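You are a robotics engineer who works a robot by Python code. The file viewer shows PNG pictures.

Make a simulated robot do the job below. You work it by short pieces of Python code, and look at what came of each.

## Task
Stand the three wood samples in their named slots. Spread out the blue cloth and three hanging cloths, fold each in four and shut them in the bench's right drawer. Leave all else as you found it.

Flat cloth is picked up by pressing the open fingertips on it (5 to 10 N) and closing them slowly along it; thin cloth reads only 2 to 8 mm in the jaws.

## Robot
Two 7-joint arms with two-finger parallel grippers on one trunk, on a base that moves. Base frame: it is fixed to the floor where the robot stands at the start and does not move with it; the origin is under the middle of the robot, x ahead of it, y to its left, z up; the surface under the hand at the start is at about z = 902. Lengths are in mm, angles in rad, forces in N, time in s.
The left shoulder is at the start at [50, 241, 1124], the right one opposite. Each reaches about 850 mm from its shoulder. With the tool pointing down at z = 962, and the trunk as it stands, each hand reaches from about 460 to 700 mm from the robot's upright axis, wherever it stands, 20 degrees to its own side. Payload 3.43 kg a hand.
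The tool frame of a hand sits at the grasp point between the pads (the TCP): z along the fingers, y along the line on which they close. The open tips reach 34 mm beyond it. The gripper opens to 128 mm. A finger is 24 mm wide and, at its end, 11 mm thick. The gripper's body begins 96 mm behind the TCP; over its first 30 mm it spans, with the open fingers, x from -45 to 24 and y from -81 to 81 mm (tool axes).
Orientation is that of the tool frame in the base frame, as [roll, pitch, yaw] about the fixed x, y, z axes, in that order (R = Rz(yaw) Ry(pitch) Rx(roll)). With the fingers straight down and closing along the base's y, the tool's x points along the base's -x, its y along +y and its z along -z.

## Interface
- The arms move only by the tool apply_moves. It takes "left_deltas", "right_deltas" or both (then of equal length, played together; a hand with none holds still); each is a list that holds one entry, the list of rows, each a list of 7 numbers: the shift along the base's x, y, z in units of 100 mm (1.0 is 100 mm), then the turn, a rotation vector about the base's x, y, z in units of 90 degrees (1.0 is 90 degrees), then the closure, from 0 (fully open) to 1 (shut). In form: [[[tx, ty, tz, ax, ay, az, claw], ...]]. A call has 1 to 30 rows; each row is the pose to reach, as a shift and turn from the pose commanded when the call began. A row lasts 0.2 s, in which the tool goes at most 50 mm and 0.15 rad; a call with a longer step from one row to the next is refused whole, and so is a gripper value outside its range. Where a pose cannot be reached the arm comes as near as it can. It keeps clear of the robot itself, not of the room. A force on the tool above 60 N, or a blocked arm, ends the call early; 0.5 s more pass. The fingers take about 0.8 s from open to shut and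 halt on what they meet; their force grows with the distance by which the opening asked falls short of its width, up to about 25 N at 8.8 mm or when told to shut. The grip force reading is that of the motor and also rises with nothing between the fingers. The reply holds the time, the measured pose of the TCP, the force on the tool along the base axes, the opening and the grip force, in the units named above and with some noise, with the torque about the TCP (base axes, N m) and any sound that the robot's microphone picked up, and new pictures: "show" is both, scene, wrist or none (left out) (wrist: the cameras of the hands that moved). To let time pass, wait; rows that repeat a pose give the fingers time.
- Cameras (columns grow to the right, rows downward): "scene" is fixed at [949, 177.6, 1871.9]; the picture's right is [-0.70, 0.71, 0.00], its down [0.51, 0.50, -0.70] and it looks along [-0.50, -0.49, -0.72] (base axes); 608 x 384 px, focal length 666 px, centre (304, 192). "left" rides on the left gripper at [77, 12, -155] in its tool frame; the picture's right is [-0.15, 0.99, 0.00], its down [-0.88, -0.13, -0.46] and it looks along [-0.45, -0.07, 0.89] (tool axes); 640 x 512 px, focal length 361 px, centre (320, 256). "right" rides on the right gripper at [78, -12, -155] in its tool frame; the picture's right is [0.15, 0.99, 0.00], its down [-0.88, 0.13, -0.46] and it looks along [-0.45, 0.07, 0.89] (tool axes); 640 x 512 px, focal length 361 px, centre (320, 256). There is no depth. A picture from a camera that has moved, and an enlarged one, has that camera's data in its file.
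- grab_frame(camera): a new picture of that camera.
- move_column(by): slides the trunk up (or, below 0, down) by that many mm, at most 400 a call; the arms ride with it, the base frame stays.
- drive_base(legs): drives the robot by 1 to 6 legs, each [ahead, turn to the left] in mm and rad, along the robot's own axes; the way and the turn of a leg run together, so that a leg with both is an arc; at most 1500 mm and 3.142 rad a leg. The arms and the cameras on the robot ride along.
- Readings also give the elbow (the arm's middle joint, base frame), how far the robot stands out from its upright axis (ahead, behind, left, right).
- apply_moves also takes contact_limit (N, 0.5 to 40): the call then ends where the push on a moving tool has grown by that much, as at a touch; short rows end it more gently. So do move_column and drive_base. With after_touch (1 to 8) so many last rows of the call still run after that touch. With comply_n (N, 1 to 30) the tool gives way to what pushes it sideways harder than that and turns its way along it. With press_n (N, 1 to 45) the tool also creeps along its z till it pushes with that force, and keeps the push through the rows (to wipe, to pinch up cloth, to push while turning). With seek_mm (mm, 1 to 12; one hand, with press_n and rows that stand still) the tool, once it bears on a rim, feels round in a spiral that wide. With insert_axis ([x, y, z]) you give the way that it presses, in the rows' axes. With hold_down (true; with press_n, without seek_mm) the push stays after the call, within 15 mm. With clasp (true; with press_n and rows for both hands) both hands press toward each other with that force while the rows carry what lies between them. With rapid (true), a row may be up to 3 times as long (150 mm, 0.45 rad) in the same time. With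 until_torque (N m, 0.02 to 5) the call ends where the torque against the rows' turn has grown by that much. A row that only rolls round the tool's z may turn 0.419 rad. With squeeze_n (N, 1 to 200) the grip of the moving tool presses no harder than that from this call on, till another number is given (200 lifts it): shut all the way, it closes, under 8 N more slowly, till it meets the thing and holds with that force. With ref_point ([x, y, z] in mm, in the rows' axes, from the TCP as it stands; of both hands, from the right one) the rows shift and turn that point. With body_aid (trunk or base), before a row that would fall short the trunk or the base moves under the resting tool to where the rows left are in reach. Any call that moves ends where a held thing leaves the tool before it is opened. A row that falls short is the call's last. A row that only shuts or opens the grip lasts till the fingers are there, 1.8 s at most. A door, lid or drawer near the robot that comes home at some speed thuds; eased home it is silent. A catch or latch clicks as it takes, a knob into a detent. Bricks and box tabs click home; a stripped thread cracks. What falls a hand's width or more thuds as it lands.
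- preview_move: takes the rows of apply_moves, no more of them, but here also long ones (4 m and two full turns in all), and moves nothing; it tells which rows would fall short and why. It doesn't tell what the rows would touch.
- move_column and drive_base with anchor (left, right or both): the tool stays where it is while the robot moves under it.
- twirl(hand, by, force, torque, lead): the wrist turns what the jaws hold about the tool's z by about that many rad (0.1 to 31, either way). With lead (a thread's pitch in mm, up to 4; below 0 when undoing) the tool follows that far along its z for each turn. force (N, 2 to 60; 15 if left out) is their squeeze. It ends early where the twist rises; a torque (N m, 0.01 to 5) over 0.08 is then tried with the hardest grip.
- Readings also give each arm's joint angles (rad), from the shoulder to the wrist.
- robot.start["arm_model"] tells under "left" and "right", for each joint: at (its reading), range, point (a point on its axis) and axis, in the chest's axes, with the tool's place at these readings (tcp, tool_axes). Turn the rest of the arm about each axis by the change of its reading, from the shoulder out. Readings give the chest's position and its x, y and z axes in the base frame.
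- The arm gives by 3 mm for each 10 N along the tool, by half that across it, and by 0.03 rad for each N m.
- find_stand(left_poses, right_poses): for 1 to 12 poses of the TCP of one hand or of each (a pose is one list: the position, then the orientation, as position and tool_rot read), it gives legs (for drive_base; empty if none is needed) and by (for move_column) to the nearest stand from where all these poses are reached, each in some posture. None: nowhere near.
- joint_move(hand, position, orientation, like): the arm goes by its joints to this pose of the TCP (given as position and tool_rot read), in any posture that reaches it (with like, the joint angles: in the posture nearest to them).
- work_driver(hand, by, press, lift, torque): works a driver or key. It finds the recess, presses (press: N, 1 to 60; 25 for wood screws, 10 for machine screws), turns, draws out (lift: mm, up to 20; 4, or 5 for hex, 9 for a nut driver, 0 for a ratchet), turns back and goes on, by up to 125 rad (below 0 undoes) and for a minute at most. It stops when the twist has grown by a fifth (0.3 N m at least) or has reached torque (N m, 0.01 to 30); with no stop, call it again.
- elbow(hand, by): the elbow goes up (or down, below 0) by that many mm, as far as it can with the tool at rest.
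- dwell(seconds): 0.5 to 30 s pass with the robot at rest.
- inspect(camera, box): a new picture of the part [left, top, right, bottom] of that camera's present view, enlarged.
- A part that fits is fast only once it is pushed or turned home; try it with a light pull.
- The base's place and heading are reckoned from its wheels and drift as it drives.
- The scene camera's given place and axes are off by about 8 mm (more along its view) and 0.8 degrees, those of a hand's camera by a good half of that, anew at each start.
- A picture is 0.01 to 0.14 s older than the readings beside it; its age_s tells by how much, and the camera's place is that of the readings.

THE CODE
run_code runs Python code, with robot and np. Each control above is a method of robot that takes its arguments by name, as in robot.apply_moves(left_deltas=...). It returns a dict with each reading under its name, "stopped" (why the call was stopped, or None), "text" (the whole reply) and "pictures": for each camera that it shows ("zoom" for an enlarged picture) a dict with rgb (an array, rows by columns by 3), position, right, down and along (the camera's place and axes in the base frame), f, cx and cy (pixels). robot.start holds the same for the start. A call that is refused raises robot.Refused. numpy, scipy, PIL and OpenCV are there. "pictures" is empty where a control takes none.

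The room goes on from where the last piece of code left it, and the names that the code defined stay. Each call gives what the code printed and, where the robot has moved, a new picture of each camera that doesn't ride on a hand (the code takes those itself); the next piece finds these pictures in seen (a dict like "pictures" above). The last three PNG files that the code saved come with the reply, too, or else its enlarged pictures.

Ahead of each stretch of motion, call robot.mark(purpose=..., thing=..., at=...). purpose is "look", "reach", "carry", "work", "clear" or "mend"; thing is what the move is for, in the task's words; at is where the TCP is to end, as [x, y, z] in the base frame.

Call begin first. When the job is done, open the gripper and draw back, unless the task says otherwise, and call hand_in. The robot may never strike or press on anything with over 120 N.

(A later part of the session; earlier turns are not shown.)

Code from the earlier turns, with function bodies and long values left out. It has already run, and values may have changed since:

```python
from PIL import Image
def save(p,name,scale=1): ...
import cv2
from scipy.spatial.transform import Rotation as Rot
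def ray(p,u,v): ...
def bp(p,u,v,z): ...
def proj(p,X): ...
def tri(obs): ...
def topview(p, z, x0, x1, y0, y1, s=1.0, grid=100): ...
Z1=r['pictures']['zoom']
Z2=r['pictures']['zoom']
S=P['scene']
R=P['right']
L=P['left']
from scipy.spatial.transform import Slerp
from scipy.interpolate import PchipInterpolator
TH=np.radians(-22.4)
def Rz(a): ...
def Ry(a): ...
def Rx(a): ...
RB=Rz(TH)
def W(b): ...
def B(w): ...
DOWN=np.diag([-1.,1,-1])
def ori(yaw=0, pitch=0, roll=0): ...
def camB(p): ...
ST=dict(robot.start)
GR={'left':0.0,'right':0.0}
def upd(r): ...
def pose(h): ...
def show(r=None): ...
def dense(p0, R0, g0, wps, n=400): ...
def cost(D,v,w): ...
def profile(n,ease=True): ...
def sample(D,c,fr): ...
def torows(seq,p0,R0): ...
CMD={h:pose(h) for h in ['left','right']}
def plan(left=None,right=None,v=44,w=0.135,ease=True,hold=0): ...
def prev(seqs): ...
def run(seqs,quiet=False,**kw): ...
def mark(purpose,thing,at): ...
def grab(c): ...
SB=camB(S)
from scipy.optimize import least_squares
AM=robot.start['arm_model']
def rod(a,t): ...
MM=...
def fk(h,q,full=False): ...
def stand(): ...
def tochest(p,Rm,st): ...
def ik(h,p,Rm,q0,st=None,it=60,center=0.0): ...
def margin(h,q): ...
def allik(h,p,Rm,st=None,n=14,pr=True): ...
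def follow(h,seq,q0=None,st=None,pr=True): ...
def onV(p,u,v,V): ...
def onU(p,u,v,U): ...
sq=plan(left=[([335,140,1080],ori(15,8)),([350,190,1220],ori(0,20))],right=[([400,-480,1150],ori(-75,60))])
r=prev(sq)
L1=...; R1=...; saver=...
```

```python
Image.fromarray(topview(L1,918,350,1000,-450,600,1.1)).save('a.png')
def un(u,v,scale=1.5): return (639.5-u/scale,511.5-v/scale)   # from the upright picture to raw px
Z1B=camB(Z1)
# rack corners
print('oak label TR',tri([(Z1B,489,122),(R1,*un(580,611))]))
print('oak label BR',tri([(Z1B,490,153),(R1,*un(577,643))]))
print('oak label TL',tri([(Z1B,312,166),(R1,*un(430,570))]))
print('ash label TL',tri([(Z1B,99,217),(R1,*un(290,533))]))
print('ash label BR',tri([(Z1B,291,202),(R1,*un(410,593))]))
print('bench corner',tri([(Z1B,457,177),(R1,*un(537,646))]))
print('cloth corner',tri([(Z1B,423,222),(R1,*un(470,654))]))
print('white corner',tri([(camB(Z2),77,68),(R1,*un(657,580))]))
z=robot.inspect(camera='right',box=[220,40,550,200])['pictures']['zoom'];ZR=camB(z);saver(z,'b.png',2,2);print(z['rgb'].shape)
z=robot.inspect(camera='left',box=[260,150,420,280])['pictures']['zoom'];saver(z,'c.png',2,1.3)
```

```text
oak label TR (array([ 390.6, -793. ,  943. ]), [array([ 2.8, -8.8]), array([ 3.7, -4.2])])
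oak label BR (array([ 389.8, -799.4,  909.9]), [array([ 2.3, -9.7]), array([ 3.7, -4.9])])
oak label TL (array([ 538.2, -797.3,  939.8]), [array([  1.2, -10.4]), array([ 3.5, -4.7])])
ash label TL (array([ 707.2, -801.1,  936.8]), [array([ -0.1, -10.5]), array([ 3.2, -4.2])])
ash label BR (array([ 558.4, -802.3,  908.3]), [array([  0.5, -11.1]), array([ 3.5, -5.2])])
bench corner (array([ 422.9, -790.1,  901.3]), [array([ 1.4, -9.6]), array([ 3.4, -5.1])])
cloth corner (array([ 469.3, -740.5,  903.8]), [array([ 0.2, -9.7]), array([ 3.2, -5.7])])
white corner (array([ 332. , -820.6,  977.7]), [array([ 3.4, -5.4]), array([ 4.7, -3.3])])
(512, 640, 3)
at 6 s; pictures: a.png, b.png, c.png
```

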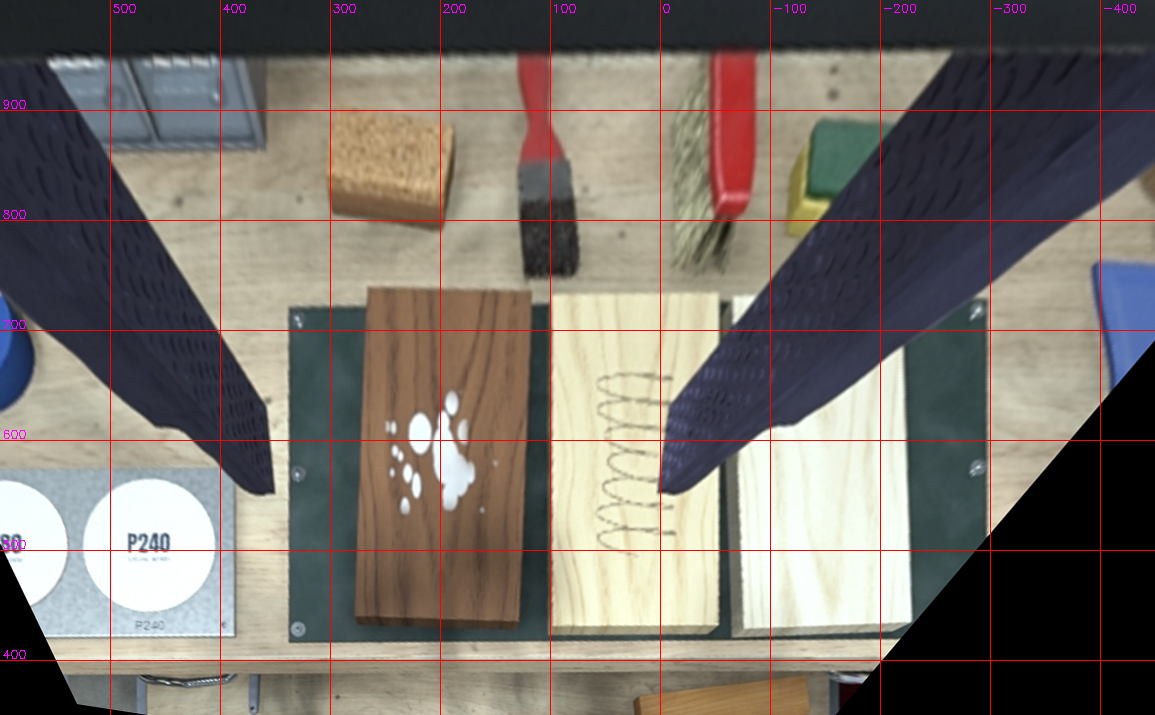

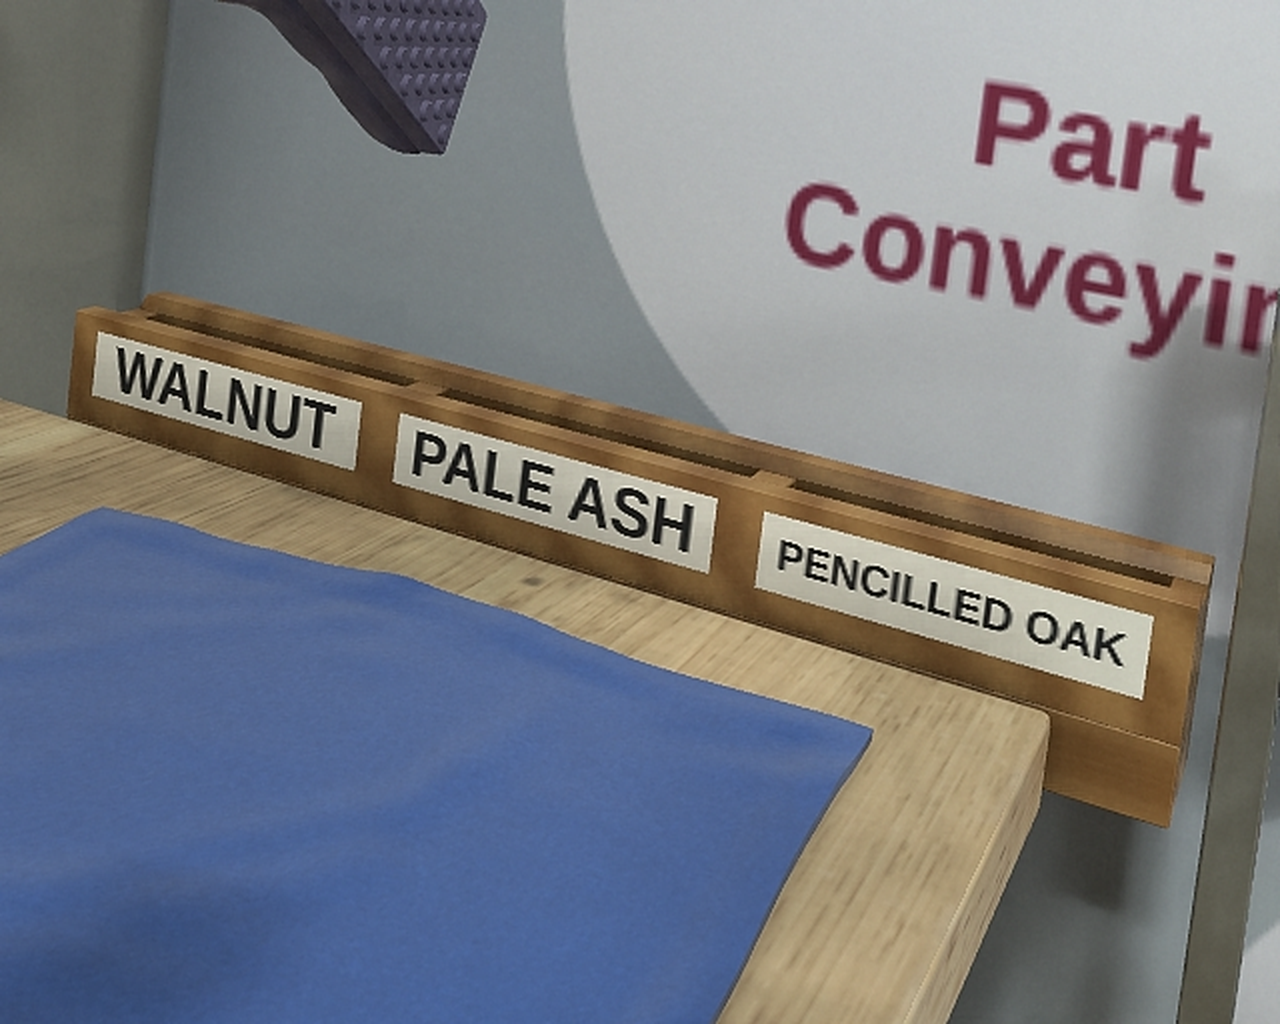

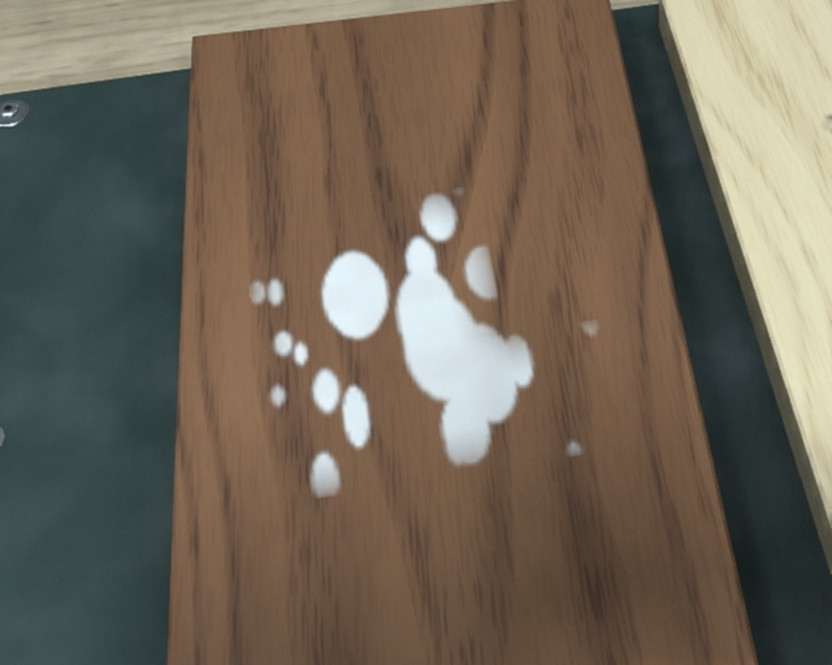

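```python
def zoom(c,box):
    q=camB(robot.inspect(camera=c,box=[int(b) for b in box])['pictures']['zoom']);q['cam']=c;return q
for p,c in [(SB,'scene'),(L1,'left'),(R1,'right'),(Z1B,'scene'),(ZR,'right')]: p['cam']=c
R0=camB(R);R0['cam']='right';L0=camB(L);L0['cam']='left'
pts0={'scrFR':[445,-303,903],'scrMR':[592,-301,903],'scrBR':[738,-300,903],'scrFL':[445,332,903],'scrML':[592,332,903],'scrBL':[738,332,903],
'ashFR':[437,-224,918],'ashFL':[432,-73,918],'oakFR':[432,-52,918],'oakFL':[432,98,918],'clFL':[461,-420,902],'clFR':[469,-740,902],'clBL':[775,-410,902],'clBR':[775,-730,902],'bcorner':[422,-790,900]}
def patch(p,X,half=20,out=200):
    u,v=proj(p,X);k=out/(2*half)
    M=np.array([[k,0,out/2-k*u],[0,k,out/2-k*v]])
    return cv2.warpAffine(p['rgb'],M,(out,out),flags=cv2.INTER_CUBIC),(u,v,k)
def sheet(items,name,cols=6,out=200):
    ims=[];meta=[]
    for lab,p,X,half in items:
        im,m=patch(p,X,half,out);im=im.copy()
        for t in range(0,out,20):
            l=10 if t%100==0 else 4
            cv2.line(im,(t,0),(t,l),(255,0,0),1);cv2.line(im,(0,t),(l,t),(255,0,0),1)
        cv2.drawMarker(im,(out//2,out//2),(255,0,255),cv2.MARKER_CROSS,7,1)
        cv2.putText(im,'%d %s'%(len(ims),lab),(12,out-6),0,0.45,(255,0,0),1);ims.append(im);meta.append((lab,p,m))
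    while len(ims)%cols: ims.append(np.zeros_like(ims[0]))
    Image.fromarray(np.vstack([np.hstack(ims[i:i+cols]) for i in range(0,len(ims),cols)])).save(name);return meta
items=[]
def inview(p,X):
    u,v=proj(p,X);H,Wd=p['rgb'].shape[:2];return 2<u<Wd-2 and 2<v<H-2 and (np.array(X)-p['position'])@p['along']>0
for k,X in pts0.items():
    for nm,p in [('S',SB),('R0',R0),('L0',L0),('L1',L1),('R1',R1)]:
        if not inview(p,X): continue
        u,v=proj(p,X)
        if nm!='S' and v>370: continue
        if nm in('S','L1','R1'):
            H,Wd=p['rgb'].shape[:2];w=Wd/5;h=H/5;l=np.clip(u-w/2,0,Wd-w-1);t=np.clip(v-h/2,0,H-h-1)
            q=zoom(p['cam'],[l,t,l+w,t+h]);items.append((k+' '+nm,q,X,(12 if nm=='S' else 16)*q['f']/p['f']))
        else: items.append((k+' '+nm,p,X,20))
meta=sheet(items,'a.png');print(len(items))
```

```text
34
at 6 s; pictures: a.png
```

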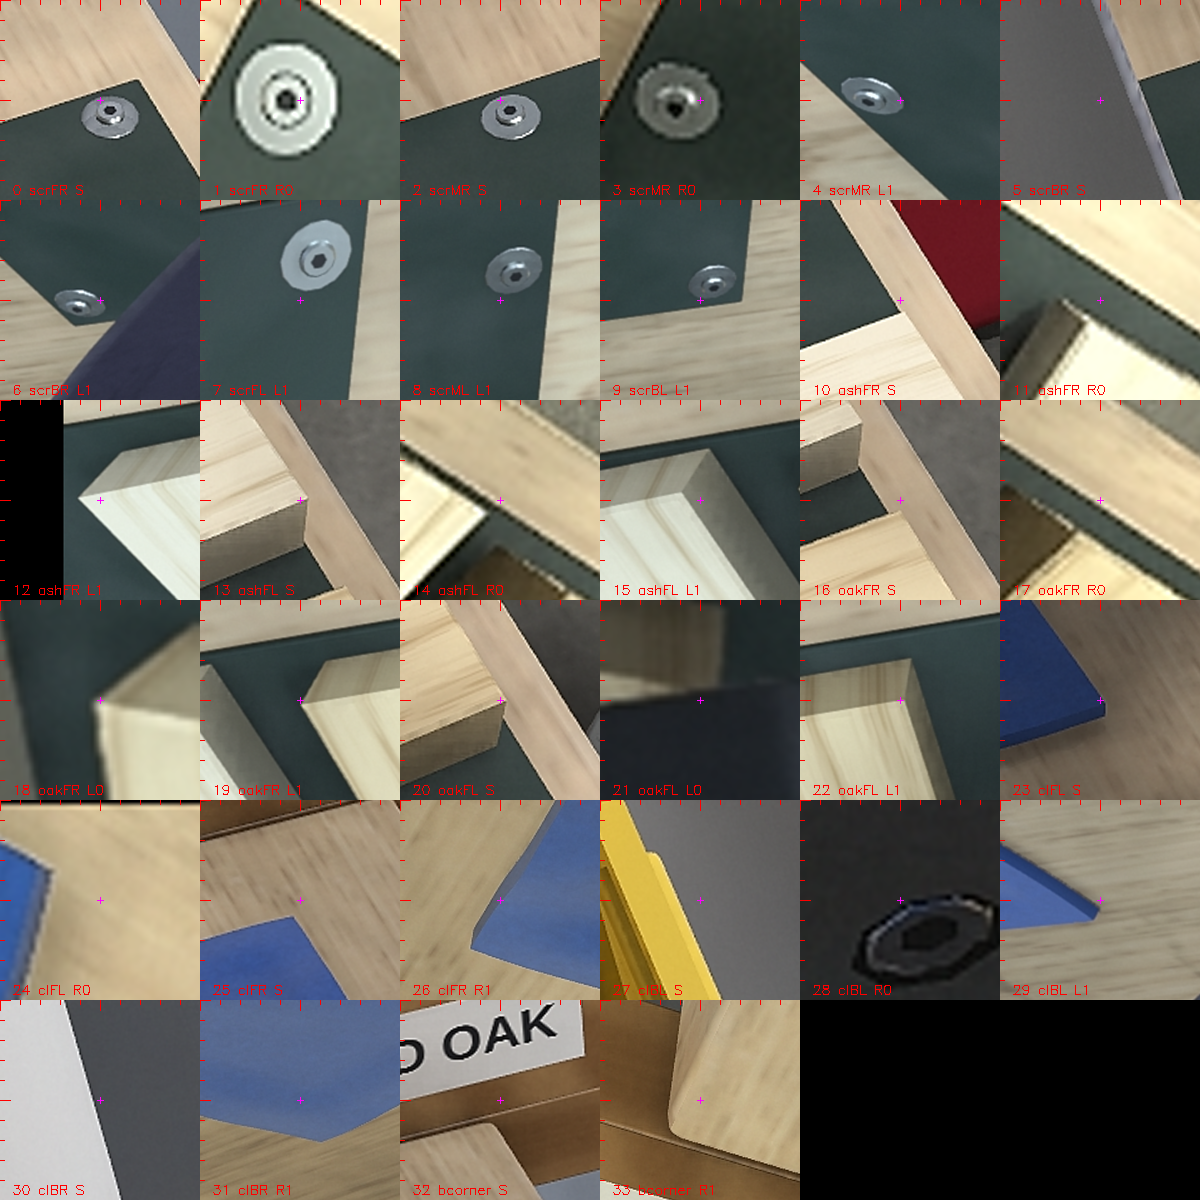

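```python
OBS=[]
def pick(meta,i,x,y,cols=6,out=200):
    lab,p,(u,v,k)=meta[i];x-= (i%cols)*out;y-=(i//cols)*out
    return p,u+(x-out/2)/k,v+(y-out/2)/k
for i,x,y,nm in [(0,110,111,None),(1,287,100,None),(2,510,111,None),(3,676,108,None),(4,869,101,None),(6,77,309,None),(7,318,261,None),(8,516,277,None),(9,714,287,None),(10,903,312,None),(11,1090,318,None),(12,79,498,None),(13,307,499,None),(13,303,547,'ashFLb'),(14,487,512,None),(15,682,492,None),(15,709,450,'ashFLb'),(16,901,511,None),(17,1080,536,None),(18,95,702,None),(19,301,705,None),(20,505,701,None),(20,497,746,'oakFLb'),(22,901,700,None),(22,910,659,'oakFLb'),(23,1105,706,None),(24,45,873,None),(25,293,916,None),(26,471,947,None)]:
    OBS.append((nm or meta[i][0].split()[0],*pick(meta,i,x,y)))
def zat(p,X,f=5):
    u,v=proj(p,X);H,Wd=p['rgb'].shape[:2];w=Wd/f;h=H/f;l=np.clip(u-w/2,0,Wd-w-1);t=np.clip(v-h/2,0,H-h-1)
    return zoom(p['cam'],[l,t,l+w,t+h])
items=[]
S1=grab('scene');S1['cam']='scene'
for h,p in [('left',L1),('right',R1)]:
    tp,Rm=pose(h)
    for s in (1,-1):
        X=tp+Rm@[6,s*64,34];q=zat(p,X);items.append((h+str(s),q,X,35*q['f']/p['f']))
tp,Rm=pose('right')
for s in (1,-1):
    X=tp+Rm@[0,s*64,34];q=zat(S1,X);items.append(('Sr'+str(s),q,X,14*q['f']/S1['f']))
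labs={'oakTR':[390,-793,943],'oakBR':[390,-797,910],'oakTL':[538,-797,940],'ashTL':[707,-800,937],'ashBR':[558,-800,908],'rackTR':[372,-797,953]}
for k,X in labs.items():
    for p in (S1,R1):
        q=zat(p,X);items.append((k,q,X,14*q['f']/p['f']))
meta2=sheet(items,'a.png')
```

```text
at 6 s; pictures: a.png
```

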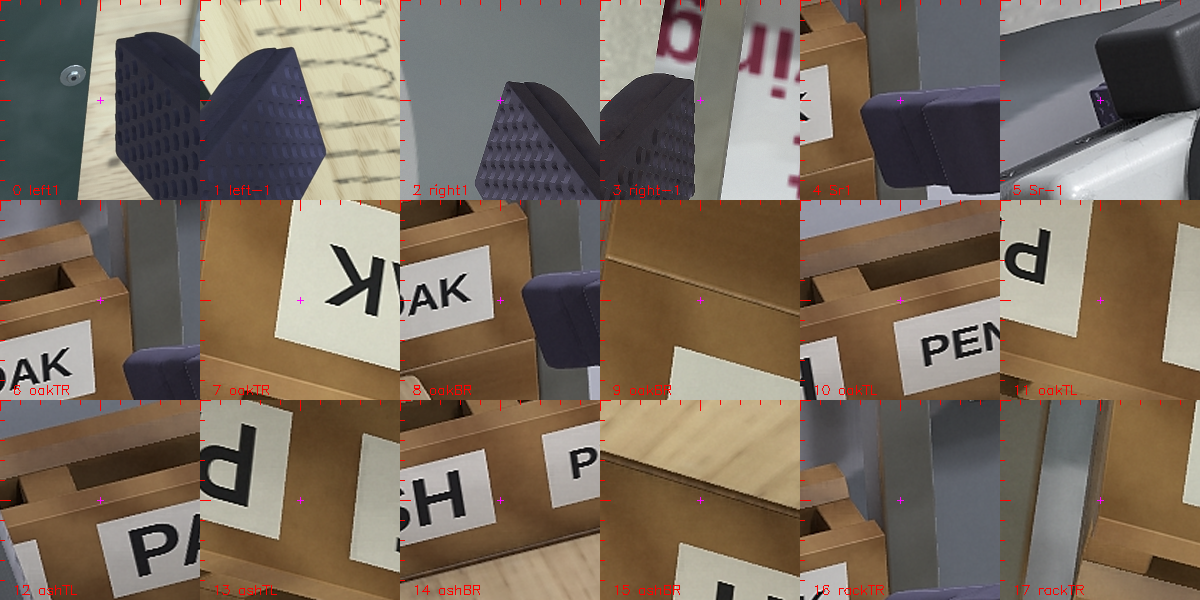

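```python
for i,x,y in [(6,90,320),(7,275,337),(8,493,318),(9,674,346),(10,893,322),(11,1076,336),(12,97,524),(13,278,538),(14,495,522),(15,679,543)]:
    OBS.append((meta2[i][0],*pick(meta2,i,x,y)))
KN=[]
for h,i,s,a,b in [('left',0,1,(116,39),(116,153)),('left',1,-1,(292,47),(326,152)),('right',2,1,(507,82),(475,182)),('right',3,-1,(695,80),(694,186))]:
    tp,Rm=pose(h)
    KN.append((tp,Rm,1,s,*pick(meta2,i,*a)));KN.append((tp,Rm,-1,s,*pick(meta2,i,*b)))
tp,Rm=pose('right');KS=[(tp+Rm@[0,70,34],*pick(meta2,4,868,142))]
CAL={'scene':np.zeros(6),'left':np.zeros(6),'right':np.zeros(6)}
def corr(p,d=None):
    d=CAL[p['cam']] if d is None else d
    A=np.stack([p['right'],p['down'],p['along']],1);u_,s_,vt=np.linalg.svd(A);A=u_@vt
    q=dict(p);q['position']=p['position']+A@d[:3];A2=A@Rot.from_rotvec(d[3:]).as_matrix()
    q['right'],q['down'],q['along']=A2.T;return q
def BA(OBS,pr=True):
    names=sorted({o[0] for o in OBS if sum(x[0]==o[0] for x in OBS)>1});ob=[o for o in OBS if o[0] in names]
    X0=np.array([tri([o[1:] for o in ob if o[0]==n])[0] for n in names])
    def res(x,pr=False):
        C={'scene':x[:6],'left':x[6:12],'right':x[12:18]};fx,fy,fz=x[18:21];X=dict(zip(names,x[21:].reshape(-1,3)));r=[]
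        for n,p,u,v in ob:
            q=corr(p,C[p['cam']]);d=np.linalg.norm(X[n]-q['position']);e=(proj(q,X[n])-[u,v])*d/q['f'];r+=list(e/0.8)
            if pr and abs(e).max()>1.2: print('res',n,p['cam'],e)
        for tp,Rm,sx,sy,p,u,v in KN:
            q=corr(p,C[p['cam']]);e=(proj(q,tp+Rm@[sx*fx,sy*fy,fz])-[u,v])*215/q['f'];r+=list(e/0.5)
            if pr and abs(e).max()>0.8: print('tip',p['cam'],e)
        for Xk,p,u,v in KS:
            q=corr(p,C[p['cam']]);e=(proj(q,Xk)-[u,v])*1400/q['f'];r+=list(e/2)
            if pr: print('scene tip',e)
        r+=list(x[:3]/[6,6,12])+list(x[3:6]/0.01)
        for k in (6,12): r+=list(x[k:k+3]/3.5)+list(x[k+3:k+6]/0.006)
        r+=[(fx-12)/1,(fy-63.9)/0.5,(fz-34)/1]
        return np.array(r)
    s=least_squares(res,np.r_[np.zeros(18),12,63.9,34,X0.ravel()],x_scale=np.r_[np.tile([5,5,5,.01,.01,.01],3),np.ones(3+X0.size)],loss='soft_l1')
    res(s.x,pr)
    for k,c in enumerate(['scene','left','right']): CAL[c]=s.x[6*k:6*k+6];print(c,CAL[c][:3],np.round(np.degrees(CAL[c][3:]),2).tolist())
    print('finger',s.x[18:21]);return dict(zip(names,s.x[21:].reshape(-1,3)))
PT=BA(OBS)
for k,v in PT.items(): print(k,v)
```

```text
scene tip [2.9 0.2]
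scene [-2.1  4.7 -8.1] [0.49, 0.02, 0.78]
left [-2.7  6.   1.9] [0.14, 0.24, 0.29]
right [ 0.5 -1.  -1. ] [0.05, 0.04, 0.12]
finger [11.5 64.8 33.9]
ashBR [ 557.4 -803.7  914.2]
ashFL [433.1 -75.1 920.7]
ashFLb [433.1 -74.9 904.4]
ashFR [ 438.2 -224.7  921.4]
ashTL [ 706.6 -803.7  943.8]
clFL [ 459.2 -425.   906.2]
clFR [ 467.4 -747.3  906.8]
oakBR [ 387.9 -802.9  914.4]
oakFL [436.2  97.6 920.4]
oakFLb [436.   98.  904.1]
oakFR [436.3 -51.6 920.5]
oakTL [ 537.3 -803.1  944.1]
oakTR [ 388.  -801.2  945. ]
scrFR [ 443.9 -304.6  906.2]
scrMR [ 591.4 -304.3  906.6]
at 6 s; pictures: none, as the robot has not moved
```

```python
items=[]
for k,X in [('near',[385,-825,950]),('div1',[548,-825,950]),('div2',[716,-825,950])]:
    q=zat(S1,X,6);items.append((k,corr(q),X,19*q['f']/S1['f']))
for k,X in [('near',[385,-825,950]),('div1',[548,-825,950]),('div2',[716,-825,950]),]:
    q=zat(R1,X,6);items.append((k,corr(q),X,30*q['f']/R1['f']))
meta3=sheet(items,'a.png',cols=3,out=400)
Image.fromarray(topview(corr(L1),920.5,400,800,-260,300,2.0,grid=50)).save('b.png')
```

```text
at 6 s; pictures: a.png, b.png
```

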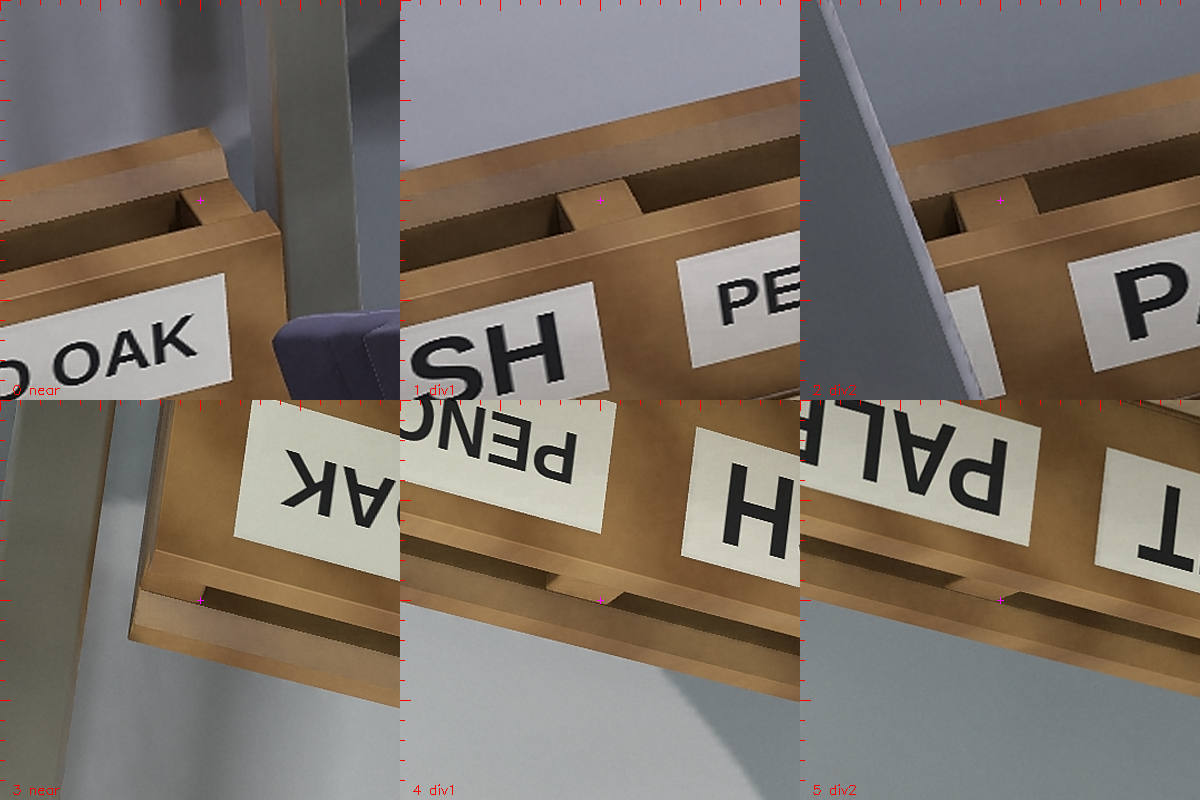

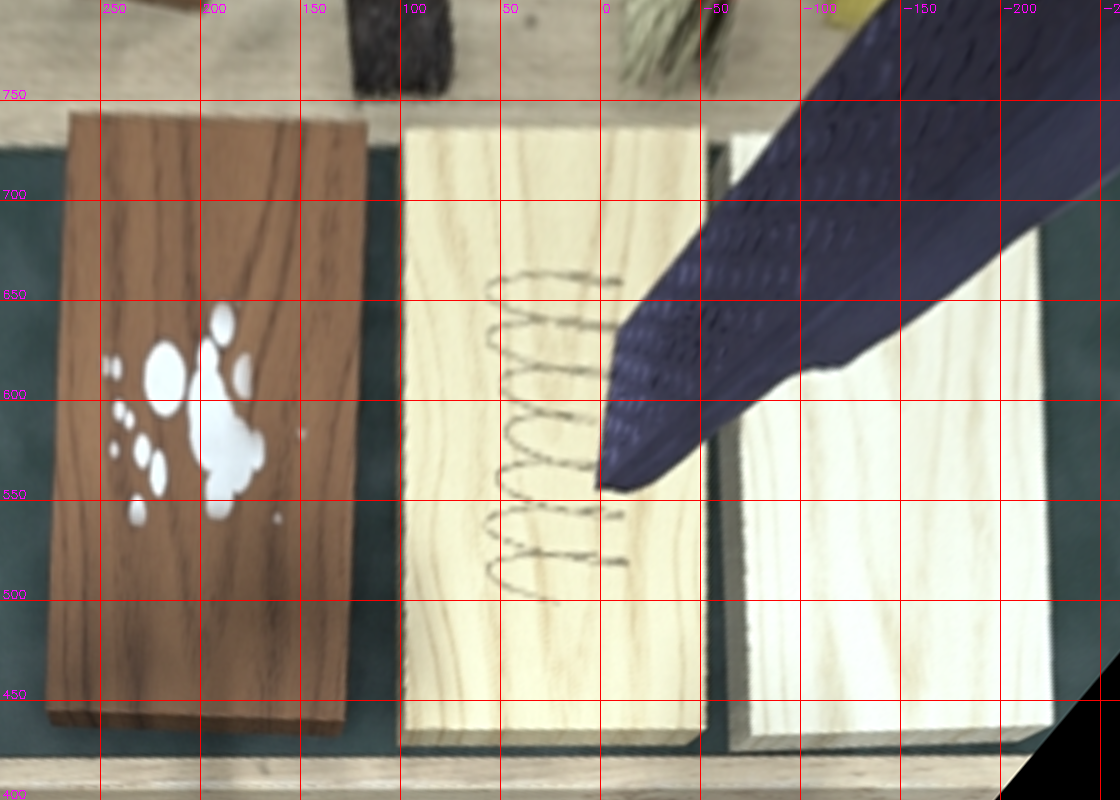

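```python
def t2(a,b): 
    X,e=tri([pick(meta3,*a,cols=3,out=400),pick(meta3,*b,cols=3,out=400)]);return X,np.abs(e).max()
print('front top corner',t2((0,280,233),(3,156,550)))
print('front lip inner',t2((0,266,211),(3,152,563)))
print('back top outer',t2((0,206,128),(3,128,638)))
print('back lip inner',t2((0,220,148),(3,133,624)))
print('back wall top, near end',t2((0,229,178),(3,139,590)))
print('oak slot back-near',t2((0,180,191),(3,201,603)))
print('oak slot back-far',t2((1,625,180),(4,546,587)))
print('ash slot back-near',t2((1,556,195),(4,608,603)))
print('ash slot back-far',t2((2,1024,177),(5,946,587)))
print('wal slot back-near',t2((2,953,193),(5,997,601)))
ZRc=corr(ZR)
for nm,u,v,z in [('far front top',77,310,953),('far back top',153,293,953),('near front top',1203,608,953)]:
    print(nm,bp(ZRc,639.5-u/2,511.5-v/2,z),onV(ZRc,639.5-u/2,511.5-v/2,-803))
R1c=corr(R1)
print('spray bottle base',bp(R1c,*un(30,545),902),'post top',onV(R1c,*un(645,406),-835),'cloth top',onV(R1c,*un(850,436),-830),onV(R1c,*un(958,450),-830),'cloth bottom',onV(R1c,*un(657,580),-825),onV(R1c,*un(958,667),-825))
R0c=corr(R0)
print('wheels',bp(R0c,770/1.5,68/1.5,80),bp(R0c,930/1.5,95/1.5,80),bp(R0c,720/1.5,55/1.5,80))
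```

```text
front top corner (array([ 373.4, -801.9,  951.7]), np.float64(0.4))
front lip inner (array([ 373.2, -812.4,  950.7]), np.float64(1.8))
back top outer (array([ 373.3, -852.4,  950.9]), np.float64(0.8))
back lip inner (array([ 373.4, -842.2,  951.5]), np.float64(1.1))
back wall top, near end (array([ 373.3, -837.4,  945.9]), np.float64(0.9))
oak slot back-near (array([ 386.2, -836.4,  945.9]), np.float64(0.2))
oak slot back-far (array([ 539. , -837.6,  945.1]), np.float64(0.0))
ash slot back-near (array([ 555.4, -838.3,  944.9]), np.float64(0.6))
ash slot back-far (array([ 708.7, -838.4,  945. ]), np.float64(0.7))
wal slot back-near (array([ 724.7, -838.4,  945.3]), np.float64(0.9))
far front top [ 883.8 -798.4  953. ] [ 888.9 -803.   951. ]
far back top [ 883.7 -840.5  953. ] [ 845.1 -803.   967.8]
near front top [ 371.5 -799.8  953. ] [ 371.7 -803.   951.7]
spray bottle base [ 949.9 -698.4  902. ] post top [ 358.6 -835.  1132.7] cloth top [ 197.  -830.  1132.5] [ 125.2 -830.  1133.6] cloth bottom [ 327.1 -825.   979.8] [ 104.3 -825.   969. ]
wheels [120.8  90.6  80. ] [  6.3 365.2  80. ] [150.5   2.4  80. ]
at 6 s; pictures: none, as the robot has not moved
```

```python
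def hook(Uf,V,phi,clear=5,yaw=0):
    Rm=ori(yaw,phi);c=np.array([Uf+12.5*np.tan(np.radians(phi))+clear,V,908.]);return c-Rm@[12,0,34],Rm
for st in [(0,-2,50,1124),(0,-2,65,1124),(0,-2,65,1230),(60,60,50,1180)]:
    print('STAND',st)
    for nm,Uf,V in [('ash',736,-140),('wal',741,191)]:
        p,Rm=hook(Uf,V,18);print(' ',nm);allik('right',p,Rm,st,n=6)
for st in [(-150,-260,60,1230),(-150,-200,30,1230),(-200,0,0,1230),(-50,-350,60,1230)]:
    print('GRASP',st)
    for nm,p,Rm in [('wal',[374,155,912],ori(20,90,-90)),('ash',[374,-182,912],ori(20,90,-90)),('oak',[377,25,912],ori(0,90,90))]:
        print(' ',nm);allik('right',p,Rm,st,n=6)
```

```text
STAND (0, -2, 50, 1124)
  ash
    [0.37, 1.87, -0.54, 1.57, -1.51, 1.19, -2.36] margin 0.64 elbow [ 436.7 -321.7 1207.4]
    [1.27, 1.7, -1.17, 1.57, -1.75, 1.44, -2.38] margin 0.56 elbow [ 443.1 -331.2 1137.5]
    [-0.46, 1.39, 0.78, 1.58, 1.19, -1.64, 0.71] margin 0.37 elbow [ 449.  -320.6 1081.2]
  wal
    [1.74, 0.76, -1.75, 0.98, 1.43, -1.44, 1.1] margin 0.57 elbow [ 520.6  -65.1 1161.1]
    [1.73, 0.76, -1.74, 0.98, -1.72, 1.45, -2.04] margin 0.56 elbow [ 520.8  -65.1 1159.5]
    [1.31, 0.65, -0.79, 0.98, 0.75, -1.76, 0.94] margin 0.25 elbow [ 512.8  -40.6 1071. ]
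    [-1.1, 2.53, 0.68, 0.98, -1.18, 1.17, -2.08] margin 0.04 elbow [ 500.1  -44.1 1227.4]
    [-1.11, 2.51, 0.71, 0.98, 1.93, -1.18, 1.07] margin 0.04 elbow [ 501.6  -45.9 1224.7]
STAND (0, -2, 65, 1124)
  ash
    [1.13, 2.18, -1.3, 1.65, -1.53, 1.21, -2.46] margin 0.39 elbow [ 420.4 -300.2 1198. ]
    [-0.79, 1.02, 1.43, 1.65, 1.0, -1.85, 0.51] margin 0.16 elbow [ 445.1 -266.4 1018.5]
    [-0.45, 2.57, -1.32, 1.65, 0.65, 0.61, 2.47] margin 0.00 elbow [ 455.   -34.8 1346.7]
  wal
    [1.78, 1.26, -1.71, 1.32, -1.82, 1.53, -1.95] margin 0.48 elbow [ 548.9  -79.4 1144.6]
    [-0.68, 2.14, 0.29, 1.32, -1.31, 1.13, -1.96] margin 0.42 elbow [ 524.9  -55.5 1247. ]
    [1.56, 1.26, -1.41, 1.32, 1.24, -1.6, 1.17] margin 0.41 elbow [ 549.7  -77.6 1125.7]
    [1.49, -0.01, 1.31, 1.32, -1.38, -1.49, -0.15] margin 0.39 elbow [ 385.4  215.  1103.6]
STAND (0, -2, 65, 1230)
  ash
    [0.9, 2.09, -1.51, 1.64, -1.49, 0.79, -2.38] margin 0.47 elbow [ 447.5 -272.7 1316.5]
    [-0.65, 0.85, 1.17, 1.64, 0.85, -1.65, 0.47] margin 0.36 elbow [ 415.  -261.4 1073.1]
    [-0.56, 2.35, -1.17, 1.64, 0.85, 0.39, 2.27] margin 0.22 elbow [ 500.4  -53.  1398.8]
  wal
    [1.17, 1.24, -1.23, 1.31, -1.98, 1.39, -1.92] margin 0.62 elbow [ 547.1  -78.7 1190.3]
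    [0.94, 1.19, -0.88, 1.31, 1.04, -1.48, 1.18] margin 0.53 elbow [ 542.7  -77.5 1164. ]
    [1.14, 0.03, 1.17, 1.31, -1.01, -1.5, -0.04] margin 0.43 elbow [ 383.8  187.3 1106.4]
    [-0.93, 2.18, 0.24, 1.31, 1.85, -0.86, 1.26] margin 0.22 elbow [ 533.9  -23.  1323. ]
STAND (60, 60, 50, 1180)
  ash
    [0.82, 2.03, -1.17, 1.82, -1.57, 0.98, -2.35] margin 0.53 elbow [ 442.1 -304.4 1268.7]
    [-0.67, 1.05, 1.05, 1.82, 1.04, -1.69, 0.6] margin 0.31 elbow [ 437.9 -295.6 1063.9]
    [-0.44, 2.57, -0.97, 1.82, 0.43, 0.33, 2.56] margin 0.00 elbow [ 492.3  -84.2 1402.2]
  wal
    [1.68, 1.05, -1.76, 1.51, 1.32, -1.41, 1.36] margin 0.60 elbow [ 585.   -93.8 1194.4]
    [1.65, 1.06, -1.72, 1.51, -1.84, 1.42, -1.78] margin 0.58 elbow [ 585.1  -94.  1190.2]
    [-0.92, 2.33, 0.49, 1.51, 1.75, -0.99, 1.38] margin 0.23 elbow [ 563.4  -54.  1299.9]
    [-0.91, 2.34, 0.47, 1.51, -1.38, 0.98, -1.77] margin 0.22 elbow [ 562.4  -52.1 1302.2]
    [1.05, -0.24, 0.85, 1.51, -0.95, -1.73, -0.05] margin 0.16 elbow [ 405.6  189.6 1041.1]
GRASP (-150, -260, 60, 1230)
  wal
    [0.41, 0.08, -0.67, 1.21, -1.28, -1.28, 0.07] margin 0.48 elbow [ 163.5 -223.6  952.1]
    [0.27, -0.4, 0.09, 1.21, 1.06, 0.77, -3.0] margin 0.00 elbow [  27.9 -195.3  959.4]
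  ash
    [-0.72, 0.37, -0.15, 2.12, -1.53, -1.04, 0.26] margin 0.40 elbow [  91.9 -544.3  998.5]
    [-0.67, -0.32, 0.28, 2.12, 0.97, 0.35, -2.57] margin 0.08 elbow [ -80.  -438.6  986.3]
  oak
    [0.15, -0.04, -0.38, 1.44, 1.59, 1.43, -0.02] margin 0.36 elbow [  99.  -272.3  926.6]
    [0.51, 0.36, -1.09, 1.44, -0.89, -1.95, -2.97] margin 0.03 elbow [ 239.9 -251.7  975.4]
GRASP (-150, -200, 30, 1230)
  wal
    [0.74, -0.21, -1.37, 0.83, -0.95, -1.27, 0.3] margin 0.19 elbow [ 148.5 -209.8 1010.7]
    [0.77, -0.2, -1.44, 0.83, 2.27, 1.3, -2.82] margin 0.18 elbow [ 155.2 -207.5 1016.8]
  ash
    [-0.41, 0.22, -0.28, 1.98, -1.55, -0.52, 0.08] margin 0.53 elbow [ -43.3 -489.   943.3]
    [0.31, 0.86, -1.33, 1.98, -1.11, -1.39, 0.33] margin 0.53 elbow [ 186.9 -539.6 1024.3]
    [-0.46, -0.26, 0.06, 1.98, 0.11, 0.07, -1.88] margin 0.15 elbow [-124.1 -374.4  951.8]
    [-0.45, -0.34, 0.12, 1.98, 2.27, -0.11, 2.19] margin 0.06 elbow [-131.3 -351.9  957.2]
  oak
    [0.39, -0.14, -0.94, 1.15, 1.79, 1.43, 0.07] margin 0.26 elbow [  94.3 -269.1  952.7]
    [0.98, -0.04, -1.89, 1.15, -0.31, -1.89, -2.65] margin 0.12 elbow [ 217.3 -229.1 1053.3]
GRASP (-200, 0, 0, 1230)
  wal
    [0.63, -0.09, -1.36, 1.1, -1.13, -0.86, 0.25] margin 0.31 elbow [  33.3 -192.4  983.9]
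    [0.86, -0.09, -1.73, 1.1, 2.3, 1.06, -2.73] margin 0.27 elbow [  80.5 -194.  1027.1]
    [0.19, -0.4, -0.55, 1.1, 1.08, 0.32, -2.87] margin 0.00 elbow [ -80.8 -110.3  956.8]
  ash
    [0.0, 0.41, -0.34, 1.67, 0.44, 0.04, -1.62] margin 0.81 elbow [-131.1 -358.4  943. ]
    [-0.04, 0.27, -0.19, 1.67, -1.34, 0.14, 0.03] margin 0.67 elbow [-142.1 -321.   929.9]
    [-0.01, 0.37, -0.29, 1.67, 2.46, -0.05, 2.6] margin 0.40 elbow [-135.2 -347.   938.3]
  oak
    [1.05, 0.03, -2.01, 1.32, -0.48, -1.54, -2.63] margin 0.38 elbow [ 114.6 -231.  1067.5]
    [0.34, -0.03, -0.99, 1.32, 1.81, 0.95, 0.04] margin 0.37 elbow [ -36.4 -215.8  942. ]
    [0.03, -0.4, -0.39, 1.32, -2.05, -0.46, -3.0] margin 0.00 elbow [-123.6 -112.9  948.2]
GRASP (-50, -350, 60, 1230)
  wal
    [0.79, -0.22, -1.16, 0.6, -0.91, -1.51, 0.34] margin 0.18 elbow [ 219.  -196.1 1025.4]
    [0.77, -0.23, -1.09, 0.6, 2.15, 1.49, -2.82] margin 0.17 elbow [ 214.8 -198.3 1022.2]
  ash
    [-0.49, 0.18, -0.51, 2.02, -1.69, -1.24, 0.07] margin 0.50 elbow [ 158.7 -560.9  950.7]
    [-0.65, -0.28, -0.19, 2.02, 1.04, 0.76, -2.89] margin 0.12 elbow [  22.9 -524.8  982.8]
  oak
    [0.41, -0.24, -0.62, 1.0, 1.64, 1.7, 0.1] margin 0.16 elbow [ 177.8 -268.9  962.7]
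    [0.52, -0.12, -0.89, 1.0, -1.2, -1.86, -3.0] margin 0.00 elbow [ 218.3 -259.5  970.8]
at 6 s; pictures: none, as the robot has not moved
```

```python
q=zoom('scene',[380,200,608,384]);save(q,'a.png',2)
q=zoom('left',[0,0,320,200]);saver(q,'b.png',2,1.6)
q=zoom('left',[380,0,640,160]);saver(q,'c.png',2,1.6)
Sc=corr(S1)
print(bp(Sc,445,355,100),bp(Sc,440,380,0))
```

```text
[  15.6 -282.   100. ] [  31.5 -259.1    0. ]
at 6 s; pictures: a.png, b.png, c.png
```

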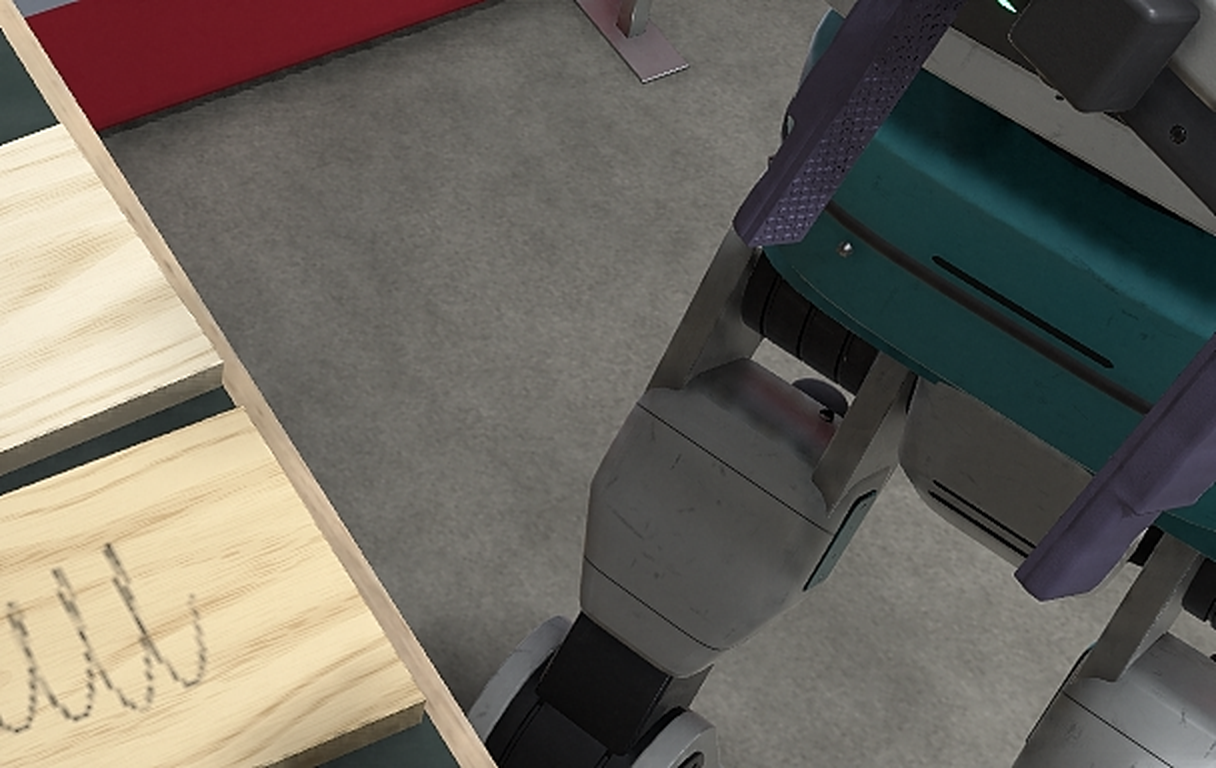

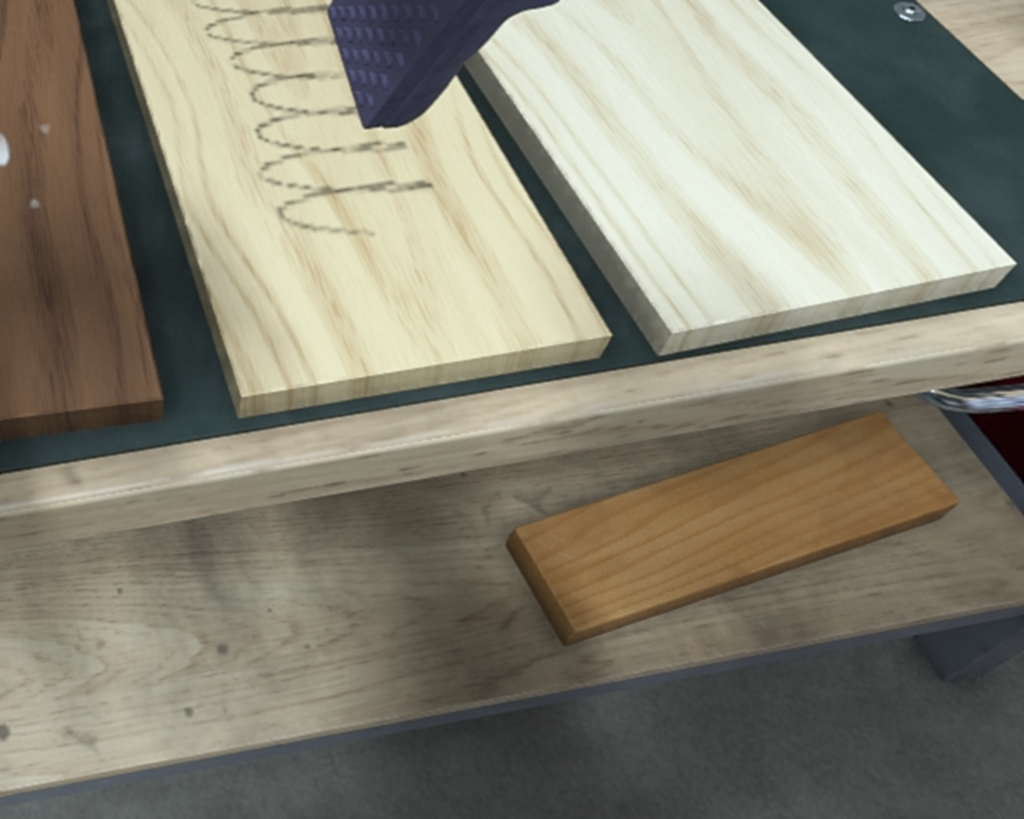

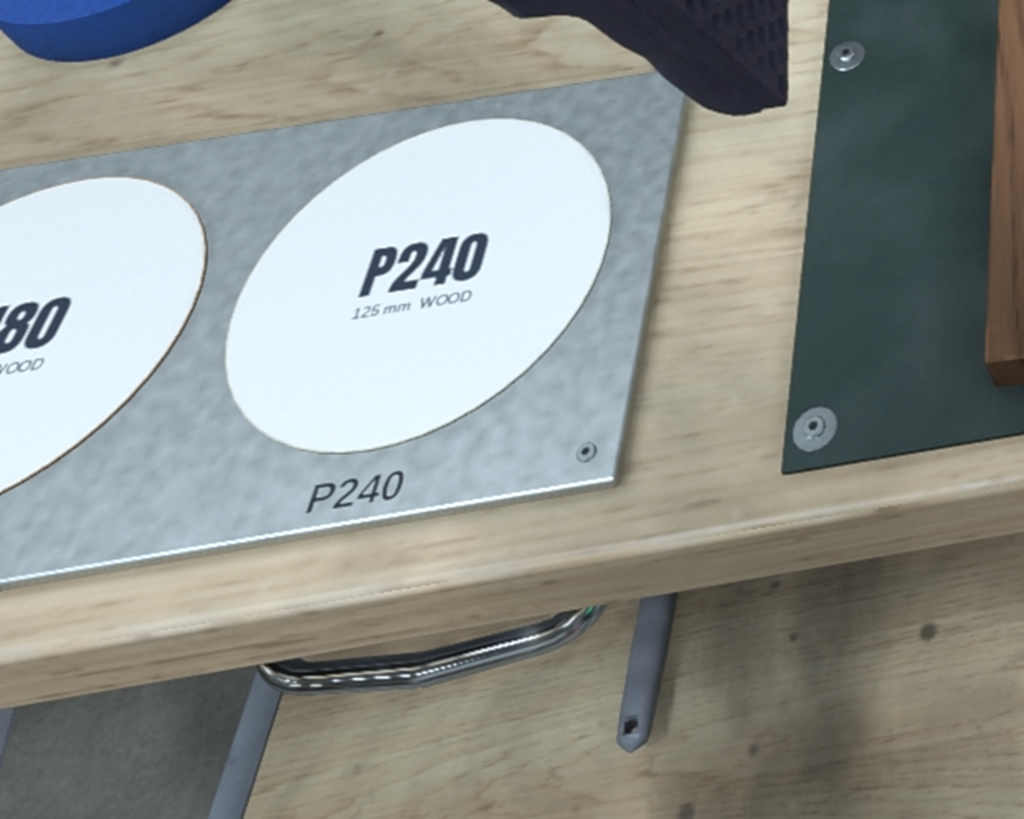

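```python
def restand(p,Rm,s0,s1):
    pc,Rc=tochest(p,Rm,s0);R1_=Rz(np.radians(s1[2]));return R1_@pc+[s1[0],s1[1],s1[3]],R1_@Rc
def chain(h,steps,q0=None,start=None,st0=None,pr=True):
    # steps: ('st',stand) or (name,[waypoints]); returns the chest-relative list for a preview
    st=st0 or stand();p,Rm=start or CMD[h];q=np.array(ST[h+'_joint angles'] if q0 is None else q0);rel=[];tot=0;mm=9
    for nm,a in steps:
        if nm=='st': p,Rm=restand(p,Rm,st,a);st=a;continue
        D=dense(p,Rm,0,a);c=cost(D,30,0.09);n=int(c[-1])+2;seq=sample(D,c,np.arange(1,n+1)/n)
        if pr: print(nm,end=' ')
        q,e,mg=follow(h,seq,q,st,pr);tot=max(tot,e);mm=min(mm,mg);p,Rm=seq[-1][:2]
        rel+=[restand(w[0],w[1],st,stand())+(0,) for w in a]
    return rel,tot,mm,q
def hookpath(Uf,V,yaw=0,phi=18,back=112):
    p,Rm=hook(Uf,V,phi,yaw=yaw);return [(p+[0,0,45],Rm),(p,Rm),(p-[back,0,0],Rm),(p+[-back+4,0,45],Rm)]
H=(0,-2,55,1230);G=(-170,-220,30,1230);I=(60,-430,20,1230)
for roll,r2 in [(-90,0),(90,180)]:
    print('--- roll',roll)
    Rg=ori(20,90,roll);zg=Rg[:,2];pg=np.array([374,155,912.]);Ri=ori(0,20,r2)
    rel,e,mg,q=chain('right',[('st',H),('ash',hookpath(736,-140)),('oak',hookpath(736,27)),('wal',hookpath(741,191)),('st',G),
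      ('pre',[(pg-120*zg+[0,0,40],Rg),(pg-100*zg,Rg),(pg,Rg)]),('lift',[(pg+[0,0,60],Rg),([330,-100,1150],Rg),([400,-300,1250],Rz(0.3)@Ri)]),('st',I),('ins',[([764,-828,1230],Ri),([764,-828,1155],Ri)])])
```

```text
--- roll -90
ash right err 0.0 margin 0.19 jump 0.12 [0.66, 2.19, -1.16, 2.09, -1.62, 0.84, -2.06] [ 386.7 -328.1 1365.7]
oak right err 0.0 margin 0.45 jump 0.15 [0.56, 1.59, -0.62, 2.01, -1.9, 1.45, -1.73] [ 490.  -263.4 1233.5]
wal right err 0.0 margin 0.33 jump 0.15 [1.32, 1.03, -1.28, 1.62, -2.01, 1.63, -1.65] [ 534.4 -106.7 1192.1]
pre right err 19.8 margin 0.00 jump 0.12 [1.26, -0.4, -2.54, 0.77, -2.86, 1.35, -2.34] [ 155.3 -158.8 1127.9]
lift right err 5.5 margin 0.00 jump 0.17 [2.38, 1.09, -1.79, 1.78, -1.38, 1.77, -2.26] [ 225.3 -577.5 1343.2]
ins right err 10.8 margin 0.00 jump 0.13 [2.07, 1.19, -1.8, 1.05, -1.6, 1.52, -2.96] [ 397.6 -862.3 1289.6]
--- roll 90
ash right err 0.0 margin 0.19 jump 0.12 [0.66, 2.19, -1.16, 2.09, -1.62, 0.84, -2.06] [ 386.7 -328.1 1365.7]
oak right err 0.0 margin 0.45 jump 0.15 [0.56, 1.59, -0.62, 2.01, -1.9, 1.45, -1.73] [ 490.  -263.4 1233.5]
wal right err 0.0 margin 0.33 jump 0.15 [1.32, 1.03, -1.28, 1.62, -2.01, 1.63, -1.65] [ 534.4 -106.7 1192.1]
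pre right err 19.9 margin 0.00 jump 0.17 [1.26, -0.4, -2.54, 0.77, -2.86, 1.35, 0.8] [ 155.3 -158.8 1127.9]
lift right err 5.6 margin 0.00 jump 0.17 [2.39, 1.09, -1.79, 1.78, -1.38, 1.77, 0.88] [ 225.  -577.5 1343.6]
ins right err 0.0 margin 0.23 jump 0.14 [2.06, 1.19, -1.79, 1.04, -1.6, 1.52, 0.18] [ 397.9 -862.2 1288.8]
at 6 s; pictures: none, as the robot has not moved
```

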